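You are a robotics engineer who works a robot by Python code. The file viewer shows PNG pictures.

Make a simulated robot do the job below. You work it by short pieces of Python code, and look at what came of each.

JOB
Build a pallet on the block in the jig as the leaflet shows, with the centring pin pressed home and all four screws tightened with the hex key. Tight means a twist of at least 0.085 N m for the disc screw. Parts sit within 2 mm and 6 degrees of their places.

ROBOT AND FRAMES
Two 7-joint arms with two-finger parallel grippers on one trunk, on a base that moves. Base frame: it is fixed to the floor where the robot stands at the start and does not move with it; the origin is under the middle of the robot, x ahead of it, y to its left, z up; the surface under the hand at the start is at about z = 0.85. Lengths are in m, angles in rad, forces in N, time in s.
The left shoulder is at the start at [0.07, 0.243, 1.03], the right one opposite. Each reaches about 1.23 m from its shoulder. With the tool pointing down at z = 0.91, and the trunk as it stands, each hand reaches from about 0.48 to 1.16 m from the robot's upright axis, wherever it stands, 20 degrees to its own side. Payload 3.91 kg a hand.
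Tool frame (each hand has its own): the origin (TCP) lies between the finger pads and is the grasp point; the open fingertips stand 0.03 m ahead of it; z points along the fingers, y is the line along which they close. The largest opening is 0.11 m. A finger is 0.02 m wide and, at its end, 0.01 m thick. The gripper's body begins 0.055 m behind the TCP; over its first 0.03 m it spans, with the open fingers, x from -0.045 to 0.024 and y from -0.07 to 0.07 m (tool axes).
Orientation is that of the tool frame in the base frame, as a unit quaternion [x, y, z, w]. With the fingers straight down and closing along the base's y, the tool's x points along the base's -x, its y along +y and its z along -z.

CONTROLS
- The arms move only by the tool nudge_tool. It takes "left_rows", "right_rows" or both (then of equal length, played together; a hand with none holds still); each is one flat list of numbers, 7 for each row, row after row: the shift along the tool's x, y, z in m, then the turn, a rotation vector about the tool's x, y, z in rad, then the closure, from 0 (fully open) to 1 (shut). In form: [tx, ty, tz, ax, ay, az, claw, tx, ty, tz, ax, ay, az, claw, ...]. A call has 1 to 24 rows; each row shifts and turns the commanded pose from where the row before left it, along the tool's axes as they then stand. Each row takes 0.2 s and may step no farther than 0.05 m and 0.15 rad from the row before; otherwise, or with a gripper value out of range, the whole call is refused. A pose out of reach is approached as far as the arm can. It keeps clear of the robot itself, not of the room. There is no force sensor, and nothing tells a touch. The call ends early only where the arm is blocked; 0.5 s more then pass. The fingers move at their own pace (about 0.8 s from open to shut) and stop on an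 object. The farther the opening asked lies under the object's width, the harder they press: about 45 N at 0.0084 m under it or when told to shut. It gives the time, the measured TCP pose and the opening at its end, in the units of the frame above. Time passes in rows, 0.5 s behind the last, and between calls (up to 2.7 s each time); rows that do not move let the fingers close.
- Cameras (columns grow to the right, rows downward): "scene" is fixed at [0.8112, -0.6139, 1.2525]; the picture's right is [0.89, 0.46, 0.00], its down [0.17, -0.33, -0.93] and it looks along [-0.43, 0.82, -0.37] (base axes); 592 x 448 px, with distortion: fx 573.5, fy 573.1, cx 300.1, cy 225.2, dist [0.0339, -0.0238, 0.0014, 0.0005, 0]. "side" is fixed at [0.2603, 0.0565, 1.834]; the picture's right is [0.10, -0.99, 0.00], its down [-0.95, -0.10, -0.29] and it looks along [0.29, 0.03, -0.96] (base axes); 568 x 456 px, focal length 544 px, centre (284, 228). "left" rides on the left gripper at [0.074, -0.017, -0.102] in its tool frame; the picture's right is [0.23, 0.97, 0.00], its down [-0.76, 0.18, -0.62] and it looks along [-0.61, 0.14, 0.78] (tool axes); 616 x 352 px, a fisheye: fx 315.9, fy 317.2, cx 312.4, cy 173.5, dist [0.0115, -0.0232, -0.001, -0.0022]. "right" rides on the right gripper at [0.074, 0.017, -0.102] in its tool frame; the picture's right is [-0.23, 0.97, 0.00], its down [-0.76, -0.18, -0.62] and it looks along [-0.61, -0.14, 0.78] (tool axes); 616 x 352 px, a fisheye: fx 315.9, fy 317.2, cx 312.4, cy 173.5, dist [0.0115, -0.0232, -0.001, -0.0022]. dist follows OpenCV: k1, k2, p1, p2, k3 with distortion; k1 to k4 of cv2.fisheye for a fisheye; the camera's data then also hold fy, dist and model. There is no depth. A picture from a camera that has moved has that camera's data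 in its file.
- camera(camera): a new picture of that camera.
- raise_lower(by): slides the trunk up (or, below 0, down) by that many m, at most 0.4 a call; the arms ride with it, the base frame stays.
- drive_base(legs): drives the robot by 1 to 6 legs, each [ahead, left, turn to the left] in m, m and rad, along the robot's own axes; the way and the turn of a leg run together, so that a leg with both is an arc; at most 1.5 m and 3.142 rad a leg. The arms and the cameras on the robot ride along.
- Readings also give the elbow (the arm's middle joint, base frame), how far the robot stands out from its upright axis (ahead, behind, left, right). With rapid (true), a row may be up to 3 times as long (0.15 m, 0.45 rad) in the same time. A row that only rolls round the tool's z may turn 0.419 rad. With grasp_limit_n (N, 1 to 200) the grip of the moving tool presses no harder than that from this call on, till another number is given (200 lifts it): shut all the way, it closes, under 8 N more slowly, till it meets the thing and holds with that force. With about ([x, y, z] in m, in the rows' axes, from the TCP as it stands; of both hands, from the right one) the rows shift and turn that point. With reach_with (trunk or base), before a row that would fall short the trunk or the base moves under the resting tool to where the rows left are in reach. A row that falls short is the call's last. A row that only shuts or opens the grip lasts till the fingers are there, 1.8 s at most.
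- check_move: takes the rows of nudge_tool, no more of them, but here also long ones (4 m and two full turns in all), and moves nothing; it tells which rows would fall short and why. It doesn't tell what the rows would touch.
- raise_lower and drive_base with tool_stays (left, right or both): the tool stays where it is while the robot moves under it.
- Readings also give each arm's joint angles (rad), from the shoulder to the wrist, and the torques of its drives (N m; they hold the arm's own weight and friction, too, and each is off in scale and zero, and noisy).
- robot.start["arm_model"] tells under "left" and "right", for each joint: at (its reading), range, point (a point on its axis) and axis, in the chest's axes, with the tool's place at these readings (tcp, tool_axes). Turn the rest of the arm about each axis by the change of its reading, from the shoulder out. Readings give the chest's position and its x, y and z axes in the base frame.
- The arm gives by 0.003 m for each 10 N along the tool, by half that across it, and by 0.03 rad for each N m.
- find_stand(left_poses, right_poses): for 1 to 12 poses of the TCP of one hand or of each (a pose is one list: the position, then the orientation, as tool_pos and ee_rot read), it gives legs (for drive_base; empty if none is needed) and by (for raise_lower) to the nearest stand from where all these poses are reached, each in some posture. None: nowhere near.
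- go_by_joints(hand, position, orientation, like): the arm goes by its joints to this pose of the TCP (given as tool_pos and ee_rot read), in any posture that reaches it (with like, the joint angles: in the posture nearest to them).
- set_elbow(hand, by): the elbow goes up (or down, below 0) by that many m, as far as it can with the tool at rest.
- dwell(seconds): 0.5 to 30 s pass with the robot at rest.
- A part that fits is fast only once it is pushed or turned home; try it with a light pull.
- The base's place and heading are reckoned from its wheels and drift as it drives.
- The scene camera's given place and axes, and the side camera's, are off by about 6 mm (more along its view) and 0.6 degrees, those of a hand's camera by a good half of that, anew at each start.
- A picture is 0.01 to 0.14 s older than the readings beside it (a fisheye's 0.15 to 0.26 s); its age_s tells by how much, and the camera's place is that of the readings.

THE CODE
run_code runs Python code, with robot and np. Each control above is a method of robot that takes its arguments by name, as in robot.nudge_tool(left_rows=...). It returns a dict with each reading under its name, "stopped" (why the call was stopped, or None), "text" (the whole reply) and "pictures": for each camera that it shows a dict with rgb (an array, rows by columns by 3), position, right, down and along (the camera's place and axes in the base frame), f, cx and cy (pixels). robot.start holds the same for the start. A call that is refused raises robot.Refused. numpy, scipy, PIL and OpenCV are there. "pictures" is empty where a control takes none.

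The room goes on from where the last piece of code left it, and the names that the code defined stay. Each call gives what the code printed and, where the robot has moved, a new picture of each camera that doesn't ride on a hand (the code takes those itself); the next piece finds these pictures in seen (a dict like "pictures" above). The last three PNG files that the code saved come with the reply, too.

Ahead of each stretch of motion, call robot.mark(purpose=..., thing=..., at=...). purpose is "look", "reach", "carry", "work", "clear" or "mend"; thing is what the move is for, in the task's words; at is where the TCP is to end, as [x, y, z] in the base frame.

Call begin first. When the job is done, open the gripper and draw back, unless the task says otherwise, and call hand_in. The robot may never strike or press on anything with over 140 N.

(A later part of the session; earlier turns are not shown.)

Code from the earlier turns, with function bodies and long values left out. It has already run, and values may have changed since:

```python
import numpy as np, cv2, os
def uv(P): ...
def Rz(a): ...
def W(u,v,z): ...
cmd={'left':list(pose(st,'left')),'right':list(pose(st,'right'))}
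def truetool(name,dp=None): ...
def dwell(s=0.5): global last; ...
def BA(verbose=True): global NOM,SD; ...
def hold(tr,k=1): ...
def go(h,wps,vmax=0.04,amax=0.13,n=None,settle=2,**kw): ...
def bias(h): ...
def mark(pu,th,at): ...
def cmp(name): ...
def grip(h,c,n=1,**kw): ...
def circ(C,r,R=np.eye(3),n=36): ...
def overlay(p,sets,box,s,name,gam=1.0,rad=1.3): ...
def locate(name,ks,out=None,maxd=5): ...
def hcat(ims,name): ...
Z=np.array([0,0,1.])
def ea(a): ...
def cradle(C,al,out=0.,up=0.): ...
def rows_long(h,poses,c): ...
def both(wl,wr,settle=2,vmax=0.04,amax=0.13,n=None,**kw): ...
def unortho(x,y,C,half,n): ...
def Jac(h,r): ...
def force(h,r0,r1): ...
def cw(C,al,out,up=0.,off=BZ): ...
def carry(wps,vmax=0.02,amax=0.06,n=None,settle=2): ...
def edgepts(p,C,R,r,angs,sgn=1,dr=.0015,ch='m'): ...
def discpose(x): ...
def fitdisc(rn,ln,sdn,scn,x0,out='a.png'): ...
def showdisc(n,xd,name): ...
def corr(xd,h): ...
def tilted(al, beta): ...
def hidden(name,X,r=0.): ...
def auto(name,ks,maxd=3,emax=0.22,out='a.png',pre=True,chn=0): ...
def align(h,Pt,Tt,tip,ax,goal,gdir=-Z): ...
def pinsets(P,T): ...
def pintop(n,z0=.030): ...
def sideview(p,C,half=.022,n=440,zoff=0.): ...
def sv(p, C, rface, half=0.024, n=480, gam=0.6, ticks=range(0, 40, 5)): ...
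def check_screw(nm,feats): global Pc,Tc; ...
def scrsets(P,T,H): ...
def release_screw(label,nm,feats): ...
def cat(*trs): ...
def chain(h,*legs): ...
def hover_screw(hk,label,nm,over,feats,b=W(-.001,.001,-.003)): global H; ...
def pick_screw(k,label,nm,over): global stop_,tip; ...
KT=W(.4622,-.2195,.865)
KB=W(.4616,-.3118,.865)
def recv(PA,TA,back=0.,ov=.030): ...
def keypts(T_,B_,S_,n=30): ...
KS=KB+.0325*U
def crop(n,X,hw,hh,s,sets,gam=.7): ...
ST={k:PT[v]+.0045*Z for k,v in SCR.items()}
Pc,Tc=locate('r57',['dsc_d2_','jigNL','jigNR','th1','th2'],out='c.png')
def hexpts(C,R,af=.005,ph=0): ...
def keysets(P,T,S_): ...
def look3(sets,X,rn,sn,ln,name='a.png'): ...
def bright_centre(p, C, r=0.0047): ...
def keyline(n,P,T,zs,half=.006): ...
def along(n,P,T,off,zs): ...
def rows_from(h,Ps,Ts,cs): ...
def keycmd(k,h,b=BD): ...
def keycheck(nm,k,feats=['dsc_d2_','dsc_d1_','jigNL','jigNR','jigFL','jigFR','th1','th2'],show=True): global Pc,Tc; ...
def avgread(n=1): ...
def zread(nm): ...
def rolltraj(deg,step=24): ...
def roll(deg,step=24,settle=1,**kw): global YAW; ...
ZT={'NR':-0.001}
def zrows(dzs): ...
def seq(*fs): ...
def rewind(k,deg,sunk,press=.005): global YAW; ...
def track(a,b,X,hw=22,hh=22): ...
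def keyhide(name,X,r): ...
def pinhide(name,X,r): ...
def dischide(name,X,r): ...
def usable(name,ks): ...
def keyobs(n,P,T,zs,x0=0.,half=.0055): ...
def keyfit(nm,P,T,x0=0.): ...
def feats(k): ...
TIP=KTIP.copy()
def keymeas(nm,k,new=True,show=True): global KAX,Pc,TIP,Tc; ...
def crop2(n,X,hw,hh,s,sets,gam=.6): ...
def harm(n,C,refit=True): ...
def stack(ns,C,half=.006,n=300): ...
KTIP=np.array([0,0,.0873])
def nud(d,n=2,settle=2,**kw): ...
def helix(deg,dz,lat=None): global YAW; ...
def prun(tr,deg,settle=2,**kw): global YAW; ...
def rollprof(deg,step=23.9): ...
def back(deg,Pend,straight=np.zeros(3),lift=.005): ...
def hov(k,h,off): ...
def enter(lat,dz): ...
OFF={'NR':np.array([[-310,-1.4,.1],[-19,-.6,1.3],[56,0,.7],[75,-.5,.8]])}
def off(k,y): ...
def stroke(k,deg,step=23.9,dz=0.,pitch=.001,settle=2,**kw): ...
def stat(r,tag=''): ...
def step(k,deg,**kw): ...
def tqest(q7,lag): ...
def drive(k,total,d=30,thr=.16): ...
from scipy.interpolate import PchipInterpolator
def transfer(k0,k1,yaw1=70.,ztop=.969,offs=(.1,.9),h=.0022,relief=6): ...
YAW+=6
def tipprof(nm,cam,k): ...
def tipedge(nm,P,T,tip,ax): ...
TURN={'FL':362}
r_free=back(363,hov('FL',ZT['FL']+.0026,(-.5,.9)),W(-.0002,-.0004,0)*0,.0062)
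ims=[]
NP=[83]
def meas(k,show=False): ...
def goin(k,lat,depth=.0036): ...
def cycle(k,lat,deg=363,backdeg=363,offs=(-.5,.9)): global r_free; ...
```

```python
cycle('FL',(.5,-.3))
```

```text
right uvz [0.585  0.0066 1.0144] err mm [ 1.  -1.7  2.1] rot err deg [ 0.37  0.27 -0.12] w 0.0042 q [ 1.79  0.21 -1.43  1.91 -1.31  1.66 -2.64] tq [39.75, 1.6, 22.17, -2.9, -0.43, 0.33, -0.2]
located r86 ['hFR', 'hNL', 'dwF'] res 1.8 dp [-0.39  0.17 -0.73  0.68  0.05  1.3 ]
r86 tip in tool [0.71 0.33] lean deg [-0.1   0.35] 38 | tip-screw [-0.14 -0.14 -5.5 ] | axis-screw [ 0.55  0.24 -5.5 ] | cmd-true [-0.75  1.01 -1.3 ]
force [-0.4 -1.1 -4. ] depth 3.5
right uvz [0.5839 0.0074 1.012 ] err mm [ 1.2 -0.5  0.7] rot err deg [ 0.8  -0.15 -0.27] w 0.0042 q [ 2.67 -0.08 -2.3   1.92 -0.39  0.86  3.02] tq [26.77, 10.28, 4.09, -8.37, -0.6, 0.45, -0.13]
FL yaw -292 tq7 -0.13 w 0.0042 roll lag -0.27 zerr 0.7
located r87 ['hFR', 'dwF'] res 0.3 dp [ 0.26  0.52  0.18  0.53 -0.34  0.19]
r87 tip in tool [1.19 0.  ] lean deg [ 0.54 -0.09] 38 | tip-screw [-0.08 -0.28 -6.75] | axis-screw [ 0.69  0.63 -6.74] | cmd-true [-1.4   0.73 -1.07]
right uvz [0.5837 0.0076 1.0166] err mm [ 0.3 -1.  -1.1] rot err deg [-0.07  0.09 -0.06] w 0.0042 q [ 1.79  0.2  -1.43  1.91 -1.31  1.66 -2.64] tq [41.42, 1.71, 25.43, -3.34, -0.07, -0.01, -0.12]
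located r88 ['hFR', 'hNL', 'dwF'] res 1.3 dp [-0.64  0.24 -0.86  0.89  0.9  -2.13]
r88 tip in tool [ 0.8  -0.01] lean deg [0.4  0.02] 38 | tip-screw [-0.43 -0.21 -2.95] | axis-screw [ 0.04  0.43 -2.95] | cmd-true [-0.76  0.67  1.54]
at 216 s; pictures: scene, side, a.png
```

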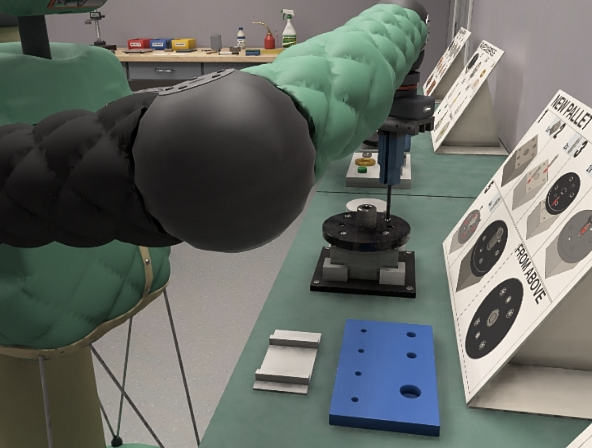

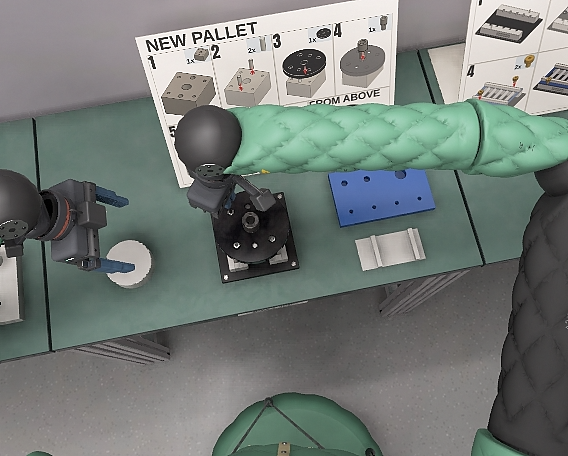

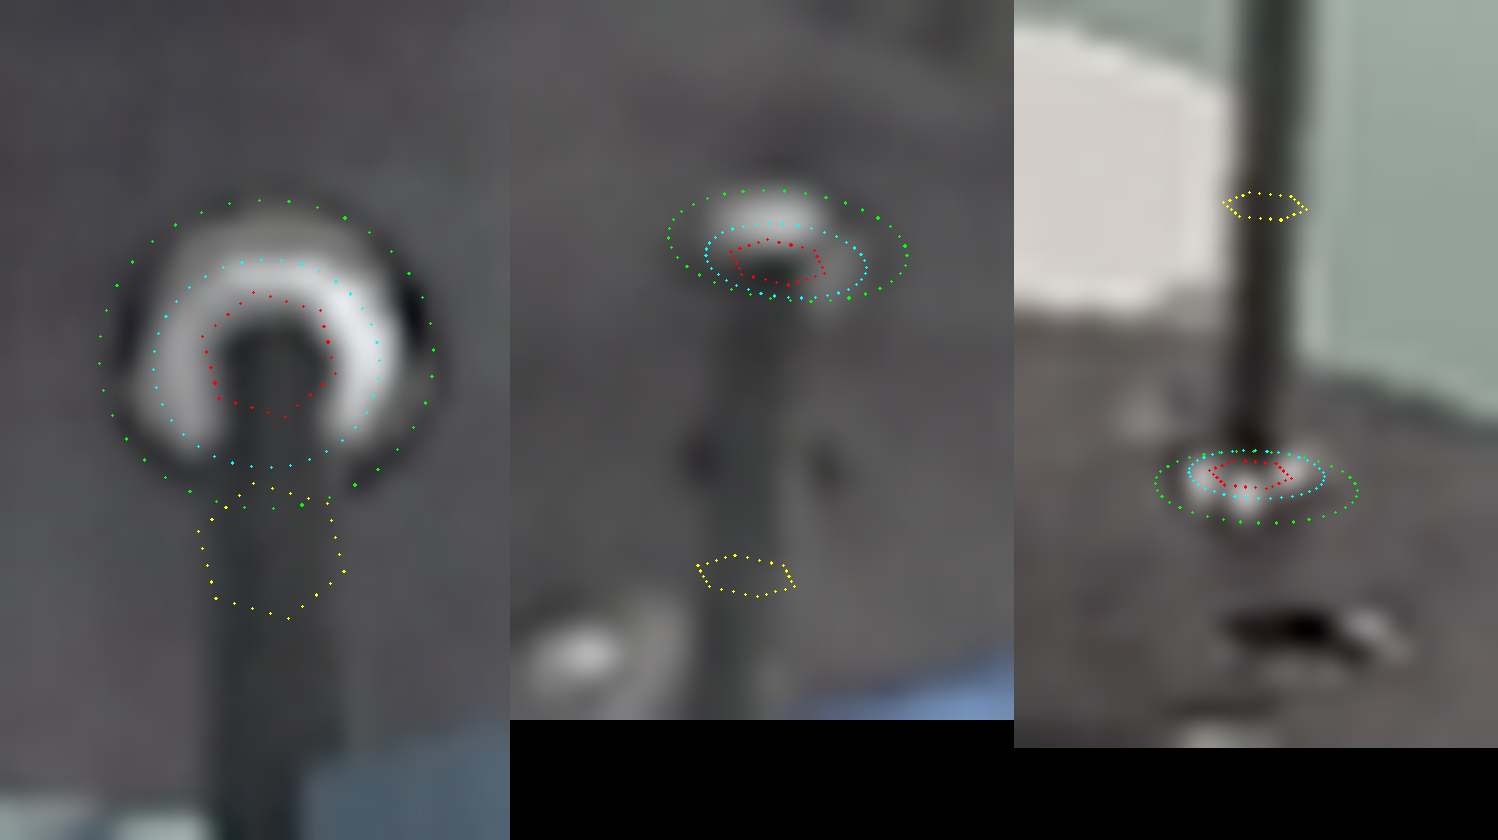

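```python
e,d,f=goin('FL',(.1,0))
if d>2:
    r=stroke('FL',243,settle=0); q7,w,lag=stat(r,'FL'); TURN['FL']+=240
    dn,res=drive('FL',120,40,thr=.17); TURN['FL']+=dn; ZT['FL']=-TURN['FL']/360e3
    print(TURN,res)
    if not res: dwell(.5)
    meas('FL',True)
```

```text
right uvz [0.585  0.0083 1.0128] err mm [ 1.5 -0.2  1.5] rot err deg [-0.16  0.03 -0.12] w 0.0042 q [ 1.79  0.2  -1.44  1.91 -1.31  1.66 -2.64] tq [38.85, 1.25, 22.38, -3.37, -0.23, 0.04, -0.15]
located r89 ['hNL', 'dwF'] res 0.3 dp [-0.12  0.05  0.1  -0.02  0.33 -0.81]
r89 tip in tool [0.87 0.25] lean deg [-0.19  0.35] 38 | tip-screw [-0.08 -0.52 -6.54] | axis-screw [ 0.64  0.02 -6.54] | cmd-true [-1.25  0.75 -1.26]
force [ 1.7  0.6 -5.8] depth 3.5
right uvz [0.5845 0.0067 1.0119] err mm [ 1.6 -1.6  1.2] rot err deg [ 0.47 -0.08 -0.32] w 0.0042 q [ 2.28  0.16 -1.91  1.92 -0.95  1.18  1.38] tq [33.79, 4.64, 16.41, -6.31, -0.09, 0.53, -0.05]
FL yaw -172 tq7 -0.05 w 0.0042 roll lag -0.32 zerr 1.2
FL yaw -212 tq7 -0.23 w 0.0042 roll lag -0.41 zerr 1.3
FL yaw -252 tq7 -0.08 w 0.0042 roll lag -0.02 zerr 1.0
FL yaw -292 tq7 -0.17 w 0.0042 roll lag -0.43 zerr 1.0
{'FL': 1442} False
located r90 ['hFR', 'dwF'] res 0.8 dp [ 0.02  0.78 -0.02  0.56  0.05  0.62]
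r90 tip in tool [-0.34  0.17] lean deg [-0.58  0.11] 38 | tip-screw [ 0.22  0.29 -7.07] | axis-screw [ 0.13 -0.07 -7.07] | cmd-true [-0.99  0.79 -1.74]
at 224 s; pictures: scene, side, a.png
```

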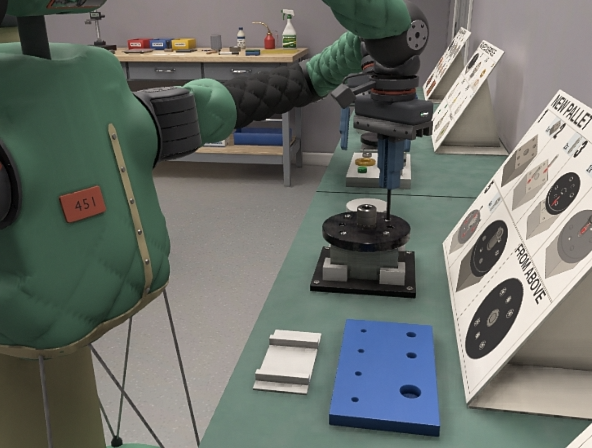

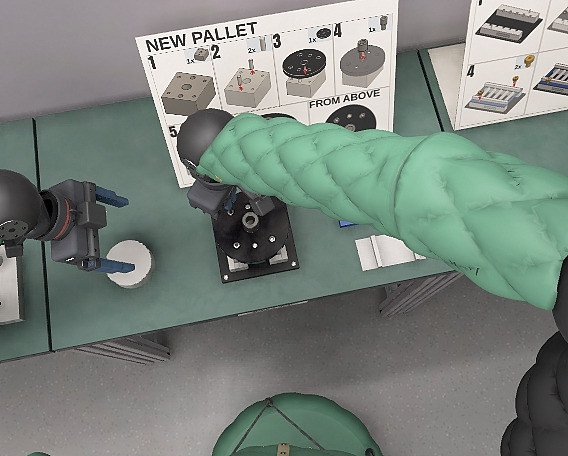

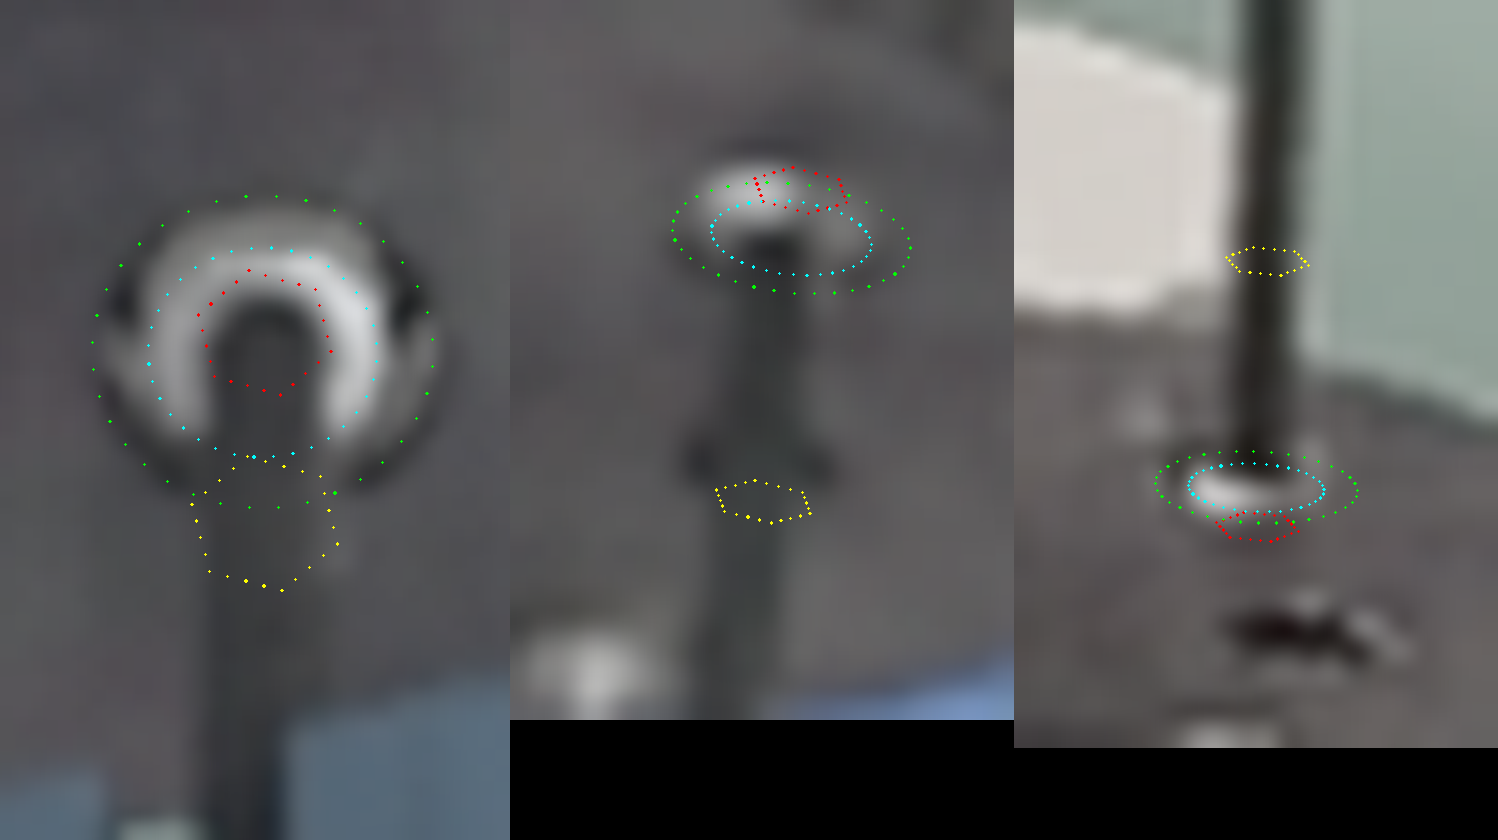

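```python
r_free=back(363,hov('FL',ZT['FL']+.0026,(-.5,.9)),np.zeros(3),.0062)
e=meas('FL',True)
```

```text
right uvz [0.5836 0.0078 1.0154] err mm [ 0.1 -0.7 -1.3] rot err deg [ 0.16 -0.03  0.04] w 0.0042 q [ 1.79  0.2  -1.44  1.92 -1.31  1.66 -2.64] tq [40.32, 0.87, 24.44, -2.95, -0.1, 0.01, -0.15]
located r91 ['hFR', 'dwF'] res 0.3 dp [ 0.97  0.13  0.21 -0.04 -0.97  0.66]
r91 tip in tool [1.24 0.32] lean deg [0.34 0.34] 38 | tip-screw [ 0.42 -0.38 -3.54] | axis-screw [ 1.41  0.42 -3.54] | cmd-true [-1.72  0.58  1.13]
at 228 s; pictures: scene, side, a.png
```

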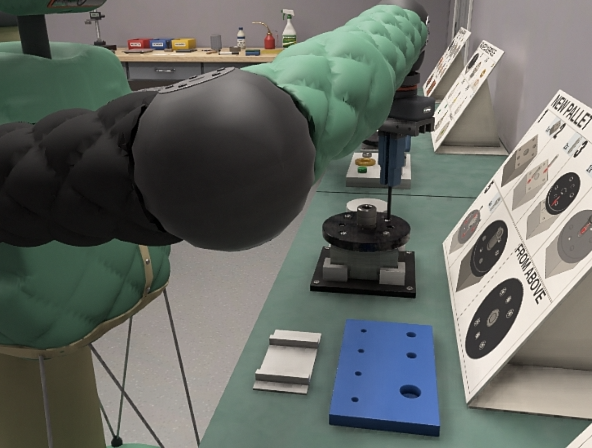

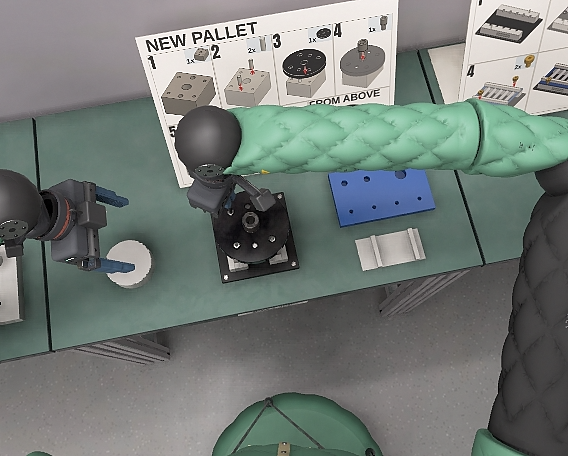

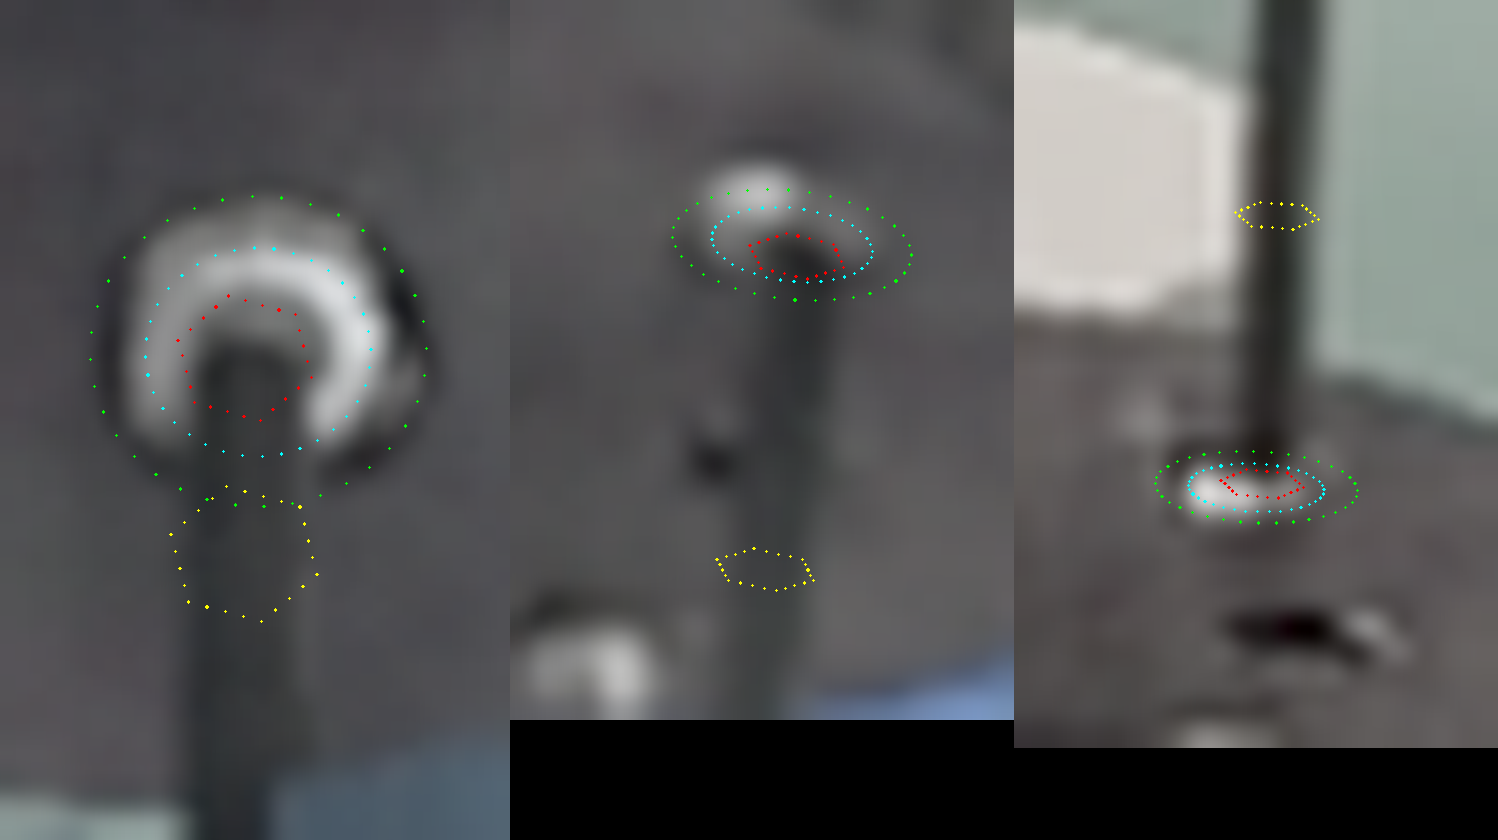

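```python
e,d,f=goin('FL',(-.7,-.2),depth=.0038)
if d>2:
    dn,res=drive('FL',360,30,thr=.15); TURN['FL']+=dn-3; print(TURN,res)
```

```text
right uvz [0.5841 0.0078 1.0114] err mm [ 1.3 -0.6  1.3] rot err deg [-0.16  0.03 -0.06] w 0.0042 q [ 1.79  0.2  -1.44  1.92 -1.32  1.66 -2.64] tq [37.8, 0.39, 20.42, -2.6, -0.2, -0.08, -0.21]
located r92 ['hFR', 'hNL', 'dwF'] res 1.1 dp [ 0.08 -0.34 -0.35  0.05 -0.53  0.79]
r92 tip in tool [0.33 0.23] lean deg [-0.39  0.17] 38 | tip-screw [ 0.02 -0.1  -7.76] | axis-screw [ 0.4   0.02 -7.76] | cmd-true [-1.61  0.52 -1.24]
force [ 1.1 -0.  -6.7] depth 3.8
FL yaw 41 tq7 -0.14 w 0.0042 roll lag 0.22 zerr 1.3
resistance 0.15
{'FL': 1469} True
at 230 s; pictures: scene, side
```

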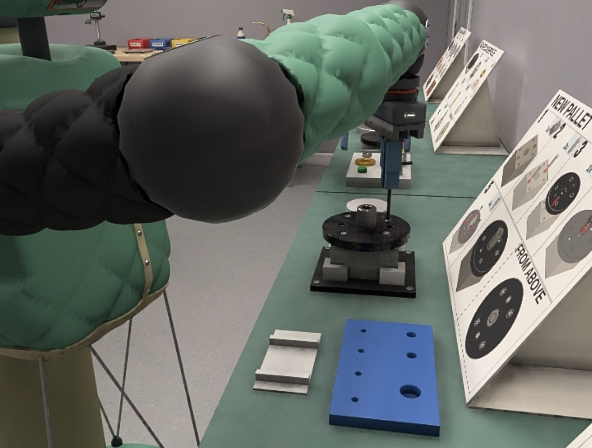

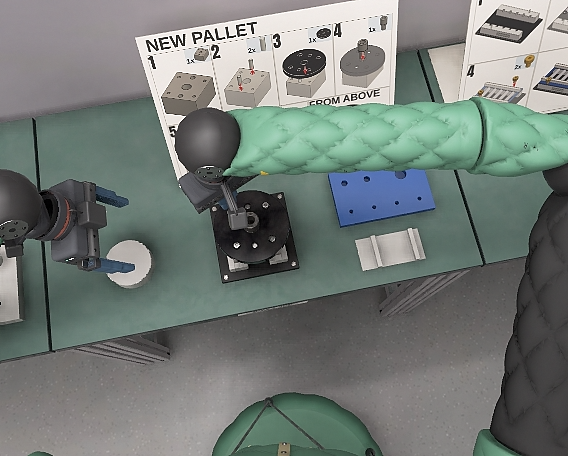

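```python
def tighten(k,w0,first=23.5,ymin=-295):
    d=first; rising=False
    while YAW-d>ymin:
        r=step(k,d); TURN[k]+=d; q7,w,lag=stat(r,k)
        if r['stopped']: return 'stopped'
        if tqest(q7,lag)>.13 or w>w0+.0001 or rising:
            S=[(q7,w,lag)]+[stat(dwell(.5),'  rest') for i in range(2)]
            tq=np.mean([s[0] for s in S])+.14; lg=(np.mean([S[0][2],S[-1][2]])+.22)/1.72; est=.7*tq+.3*lg
            print('  => turn %.0f torque %.2f by lag %.2f est %.2f'%(TURN[k],tq,lg,est))
            if est>.2 and w>w0+.0001 or w>w0+.0005 or est>.3: return 'tight'
            rising=est>.08 or w>w0+.0001
            d=12 if rising else first
    return 'range'
print(tighten('FL',.0042)); ZT['FL']=-TURN['FL']/360e3
e=meas('FL',True)
```

```text
FL yaw 18 tq7 0.01 w 0.0042 roll lag 0.45 zerr 1.3
  rest yaw 18 tq7 0.06 w 0.0042 roll lag 0.22 zerr 1.3
  rest yaw 18 tq7 -0.04 w 0.0042 roll lag 0.22 zerr 1.3
  => turn 1492 torque 0.15 by lag 0.32 est 0.20
FL yaw 6 tq7 0.00 w 0.0042 roll lag 0.46 zerr 1.4
  rest yaw 6 tq7 0.00 w 0.0042 roll lag 0.23 zerr 1.4
  rest yaw 6 tq7 -0.04 w 0.0042 roll lag 0.23 zerr 1.4
  => turn 1504 torque 0.13 by lag 0.33 est 0.19
FL yaw -6 tq7 0.00 w 0.0042 roll lag 0.54 zerr 1.4
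  rest yaw -6 tq7 0.13 w 0.0042 roll lag 0.43 zerr 1.4
  rest yaw -6 tq7 0.06 w 0.0042 roll lag 0.43 zerr 1.4
  => turn 1516 torque 0.20 by lag 0.41 est 0.27
FL yaw -18 tq7 0.12 w 0.0042 roll lag 0.55 zerr 1.4
  rest yaw -18 tq7 0.08 w 0.0042 roll lag 0.20 zerr 1.4
  rest yaw -18 tq7 0.01 w 0.0042 roll lag 0.20 zerr 1.4
  => turn 1528 torque 0.21 by lag 0.35 est 0.25
FL yaw -30 tq7 0.06 w 0.0042 roll lag 0.48 zerr 1.5
  rest yaw -30 tq7 0.18 w 0.0042 roll lag 0.23 zerr 1.5
  rest yaw -30 tq7 0.05 w 0.0042 roll lag 0.23 zerr 1.5
  => turn 1540 torque 0.24 by lag 0.34 est 0.27
FL yaw -42 tq7 0.23 w 0.0042 roll lag 0.77 zerr 1.5
  rest yaw -42 tq7 0.19 w 0.0042 roll lag 0.41 zerr 1.5
  rest yaw -42 tq7 0.14 w 0.0042 roll lag 0.41 zerr 1.5
  => turn 1552 torque 0.33 by lag 0.47 est 0.37
tight
located r93 ['hNL', 'dwN', 'jigFL'] res 1.8 dp [ 0.28 -0.5  -0.4  -0.63 -0.64  0.36]
r93 tip in tool [0.73 0.38] lean deg [-0.35  0.51] 36 | tip-screw [ 0.1   0.15 -8.4 ] | axis-screw [ 0.14 -0.67 -8.39] | cmd-true [-0.82  1.42 -0.93]
at 240 s; pictures: scene, side, a.png
```

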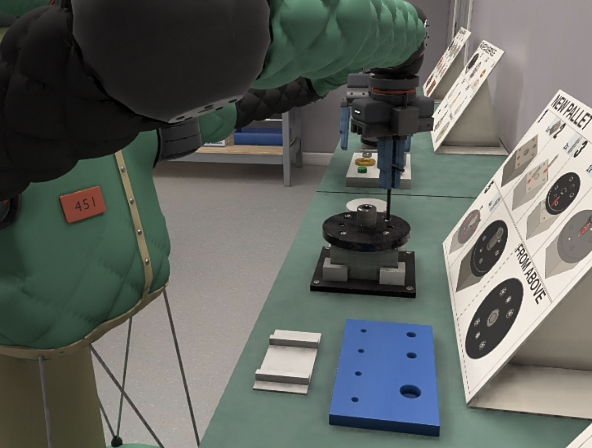

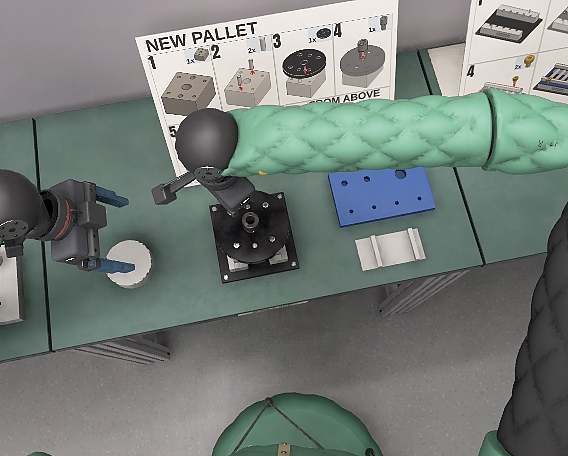

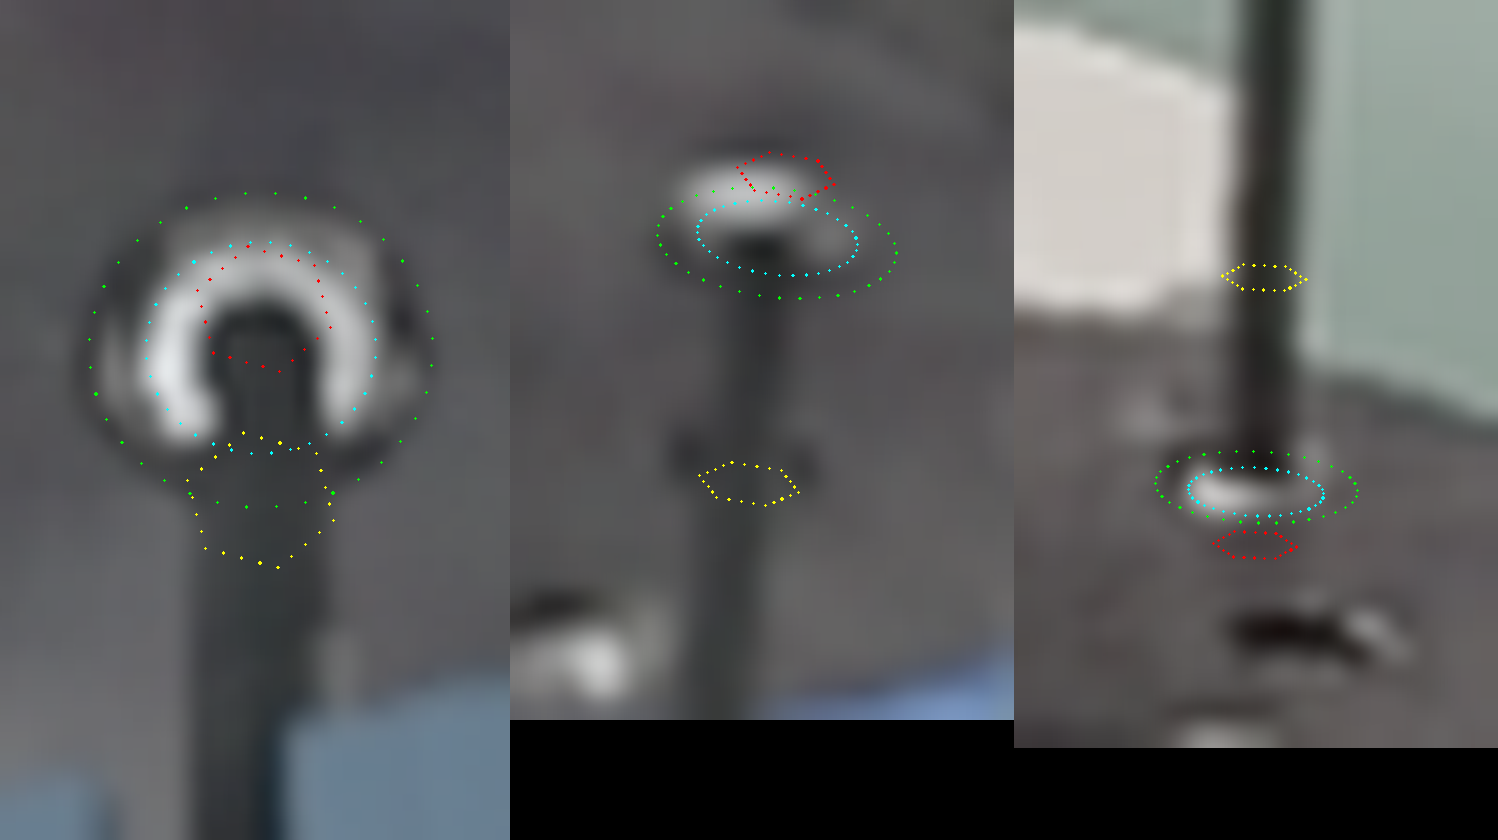

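```python
def transfer(k0,k1,yaw1=70.,ztop=.969,offs=(.1,.9),h=.0022,relief=6,nmin=11):
    P,T=cmd['right']; Pe=hov(k1,h,offs); deg=yaw1-(YAW+relief); a=rollprof(-deg); n=max(len(a),nmin)
    if n>len(a): a=np.interp(np.arange(1,n+1)/n,np.arange(len(a)+1)/len(a),np.r_[0,a])
    Ps=[P,P+.001*Z,P+.0065*Z]; Ts=[T@Rz(-relief)]*3
    P1=Ps[-1]; zt=ztop+KTIP[2]; s=np.arange(1,n+1)/n
    fx=PchipInterpolator([0,.12,.3,.5,.7,.86,1],[0,0.01,.16,.5,.86,1,1])(s)
    fz=PchipInterpolator([0,.12,.3,.5,.7,.86,1],[P1[2],P1[2]+.45*(zt-P1[2]),zt-.002,zt,zt-.002,Pe[2]+.3*(zt-Pe[2]),Pe[2]])(s)
    for x,z,b in zip(fx,fz,a):
        q=P1+(Pe-P1)*x; q[2]=z; Ps.append(q); Ts.append(T@Rz(-relief+b))
    return (np.array(Ps),np.array(Ts),np.ones(len(Ps))),-(deg+relief)
tr,dg=transfer('FL','FR',ztop=.946,offs=(-.4,.9),h=.003,relief=7,nmin=8)
tips=uv(tr[0]-KTIP[2]*Z); print(np.c_[tips.round(4),np.hypot(tips[:,0]-.5522,tips[:,1]+.0233).round(4)],dg)
mark('reach','far-right screw',tr[0][-1])
r_free=prun(tr,dg,rapid=True)
BUSY={'NR','FL','FR'}; ZT['FR']=0; TURN['FR']=0; OFF['FR']=OFF['FL'].copy()
e=meas('FR',True); print(tipedge('r%d'%(NP[0]-1),Pc,Tc,TIP,KAX))
```

```text
[[ 0.5832  0.0088  0.9225  0.0446]
 [ 0.5832  0.0088  0.9235  0.0446]
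 [ 0.5832  0.0088  0.929   0.0446]
 [ 0.5832  0.0081  0.9369  0.0441]
 [ 0.5832  0.0023  0.9427  0.0402]
 [ 0.5832 -0.0079  0.9451  0.0346]
 [ 0.5831 -0.0222  0.946   0.0309]
 [ 0.583  -0.0373  0.9451  0.0338]
 [ 0.583  -0.0482  0.9424  0.0396]
 [ 0.583  -0.0532  0.937   0.0429]
 [ 0.583  -0.0532  0.9339  0.0429]] -112.5
right uvz [ 0.5844 -0.0549  1.0201] err mm [ 1.4 -1.7 -1.1] rot err deg [ 0.36 -0.31  0.3 ] w 0.0043 q [ 1.79  0.32 -1.42  1.96 -1.31  1.68 -2.69] tq [41.25, 0.81, 24.41, -3.05, -0.06, 0.09, -0.04]
located r94 ['hNL', 'dwN', 'jigFR'] res 0.4 dp [-0.64  0.19 -0.01  0.85  1.2   0.69]
r94 tip in tool [0.57 0.38] lean deg [0.4  0.27] 38 | tip-screw [ 0.74 -0.37  1.14] | axis-screw [ 1.39 -0.15  1.14] | cmd-true [-1.32  1.48  0.86]
(np.float64(90.75000000000001), np.float32(143.99799))
at 243 s; pictures: scene, side, a.png
```

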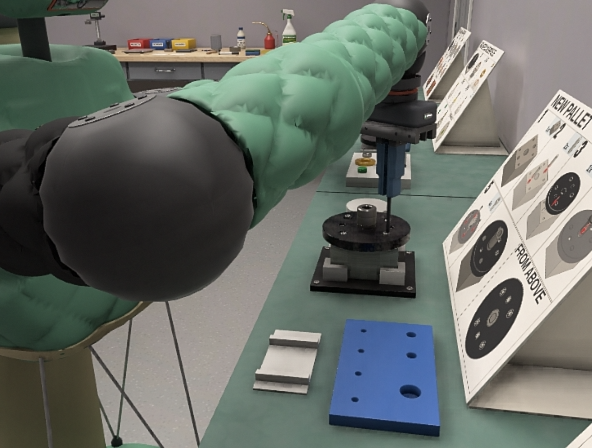

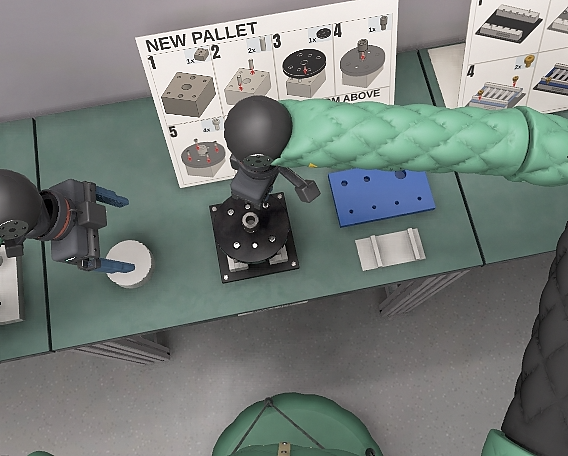

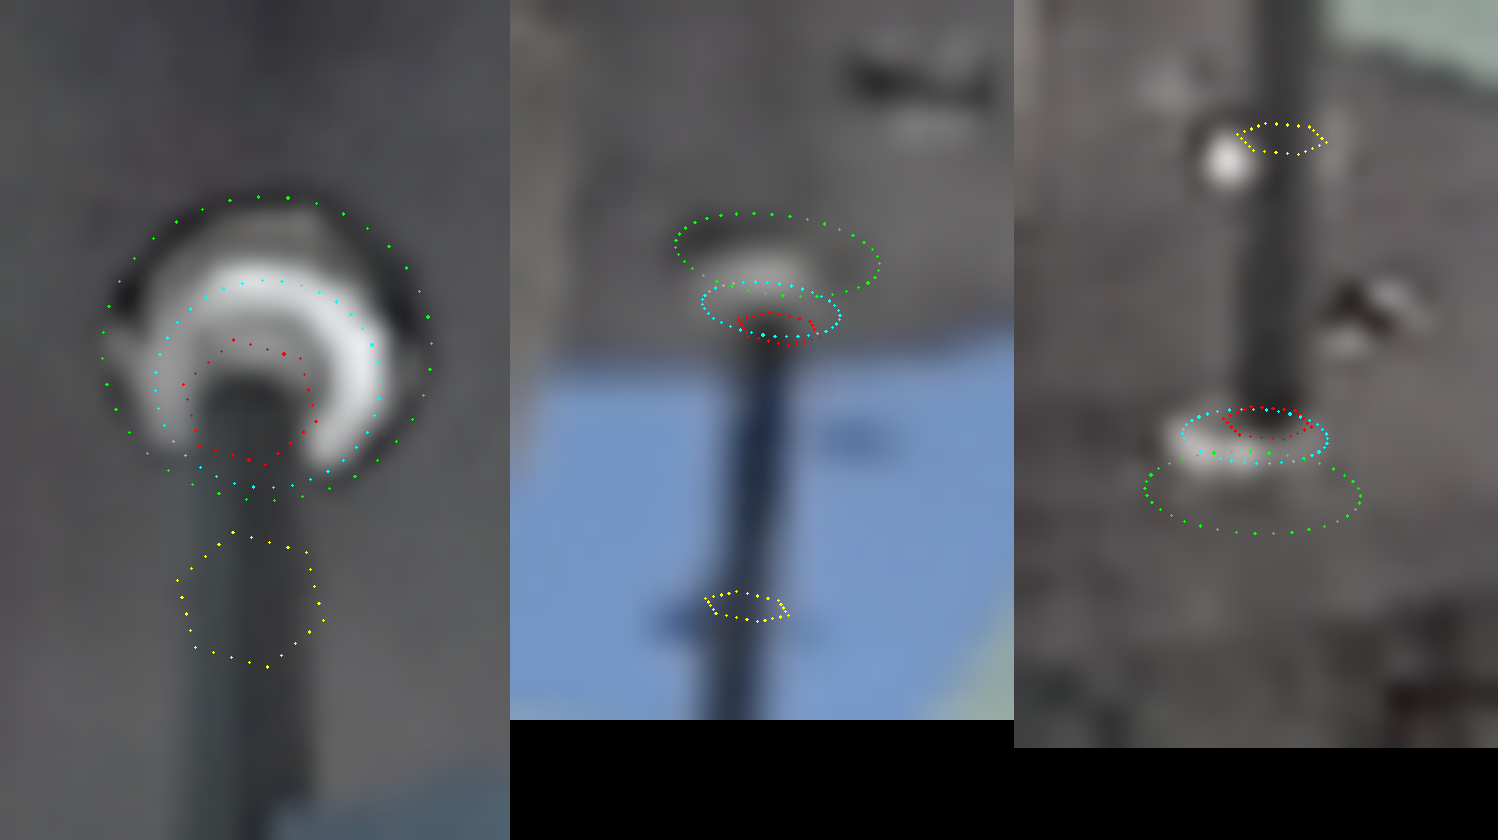

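```python
mark('work','far-right screw',hov('FR',-.0032,(-1.5,.7)))
e,d,f=goin('FR',(-1.1,-.2),depth=.0032)
keymeas('r%d'%(NP[0]-1),'FR',new=False)
```

```text
right uvz [ 0.5827 -0.0546  1.0138] err mm [ 0.8 -1.2 -1. ] rot err deg [ 0.13 -0.19  0.21] w 0.0043 q [ 1.78  0.31 -1.42  1.97 -1.31  1.68 -2.68] tq [39.71, 0.01, 22.69, -3.41, -0.08, -0.12, -0.13]
located r95 ['hNL', 'dwN', 'jigFR'] res 0.8 dp [-0.2   0.54 -0.23  1.09  1.64 -0.52]
r95 tip in tool [0.68 0.47] lean deg [0.6  0.37] 38 | tip-screw [-0.64 -0.53 -4.31] | axis-screw [ 0.14 -0.28 -4.31] | cmd-true [-1.53  1.1  -0.09]
force [ 2.1  1.6 -3.4] depth 4.3
located r95 ['hNL', 'dwN', 'jigFR'] res 0.8 dp [-0.2   0.54 -0.23  1.09  1.64 -0.52]
r95 tip in tool [0.67 0.47] lean deg [0.6  0.37] 38 | tip-screw [-0.64 -0.53 -4.31] | axis-screw [ 0.14 -0.28 -4.31] | cmd-true [-1.53  1.1  -0.09]
at 244 s; pictures: scene, side, a.png
```

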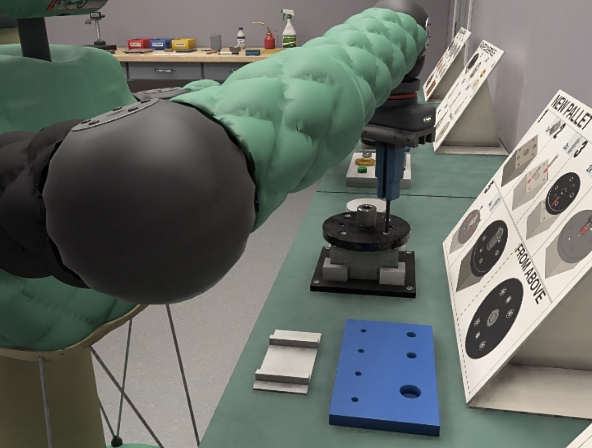

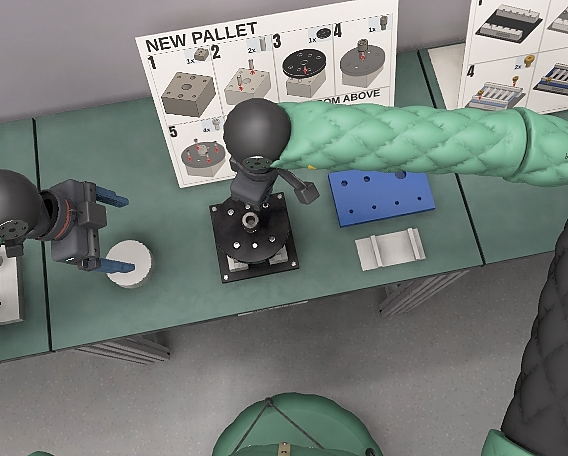

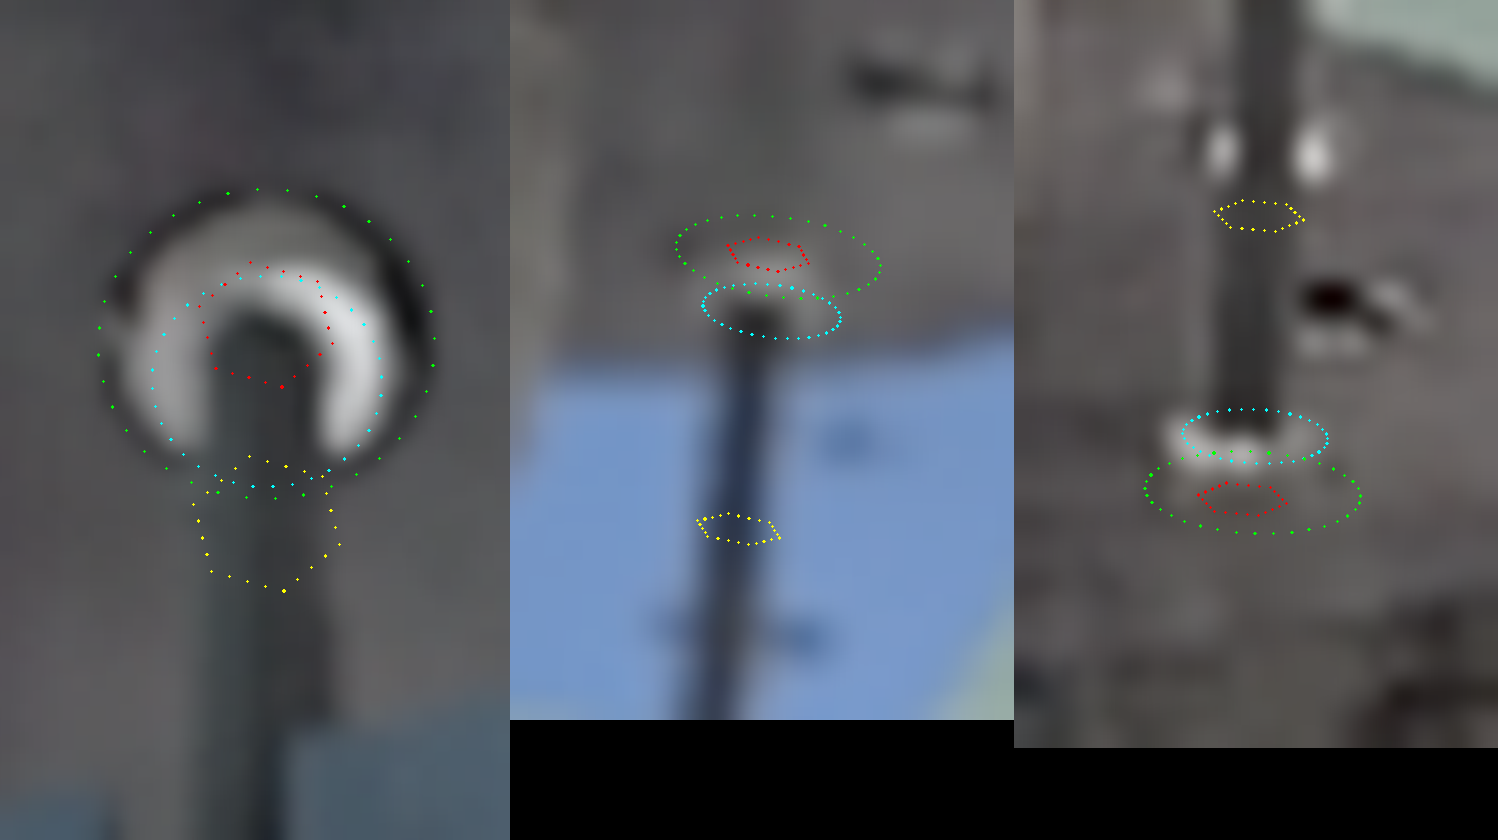

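```python
OFF['FR']=np.array([[-310,-1.8,.2],[-19,-1.2,1.2],[56,-1.2,.9],[75,-1.2,.9]])
r=stroke('FR',362,dz=-.0002); stat(r,'FR'); TURN['FR']=360; ZT['FR']=-.001
e=meas('FR',True)
import shutil; shutil.copy('a.png','b.png')
if ZT['FR']*1e3-e[2]>2:
    r_free=back(363,hov('FR',ZT['FR']+.0028,(-1.1,.9)),np.zeros(3),.0066)
    e=meas('FR',True)
```

```text
right uvz [ 0.5843 -0.0538  1.0141] err mm [2.7 0.  0.5] rot err deg [ 0.92  0.07 -0.27] w 0.0043 q [ 2.65  0.03 -2.33  1.97 -0.48  0.88  3.01] tq [27.44, 6.07, 4.81, -7.38, -1.02, 0.51, -0.08]
FR yaw -292 tq7 -0.08 w 0.0043 roll lag -0.27 zerr 0.5
located r96 ['hNL', 'dwN', 'jigFR'] res 0.3 dp [-0.28 -0.79 -0.02 -1.39  0.31 -0.06]
r96 tip in tool [1.92 0.12] lean deg [1.47 0.16] 37 | tip-screw [-0.74 -1.3  -5.04] | axis-screw [ 0.58  0.1  -5.02] | cmd-true [-2.08  1.44 -0.58]
right uvz [ 0.5831 -0.0546  1.018 ] err mm [ 0.9 -1.4 -2. ] rot err deg [0.19 0.13 0.04] w 0.0043 q [ 1.8   0.32 -1.44  1.96 -1.3   1.67 -2.7 ] tq [40.36, 0.6, 24.37, -3.02, 0.06, 0.04, -0.14]
located r97 ['hNL', 'dwN', 'jigFR'] res 1.8 dp [ 0.3   0.3   0.13 -0.73  1.69 -7.35]
r97 tip in tool [1.92 0.26] lean deg [1.13 0.03] 38 | tip-screw [-0.72 -1.3  -0.38] | axis-screw [ 0.64  0.08 -0.38] | cmd-true [-1.99  1.08  1.18]
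at 253 s; pictures: scene, side, b.png, a.png
```

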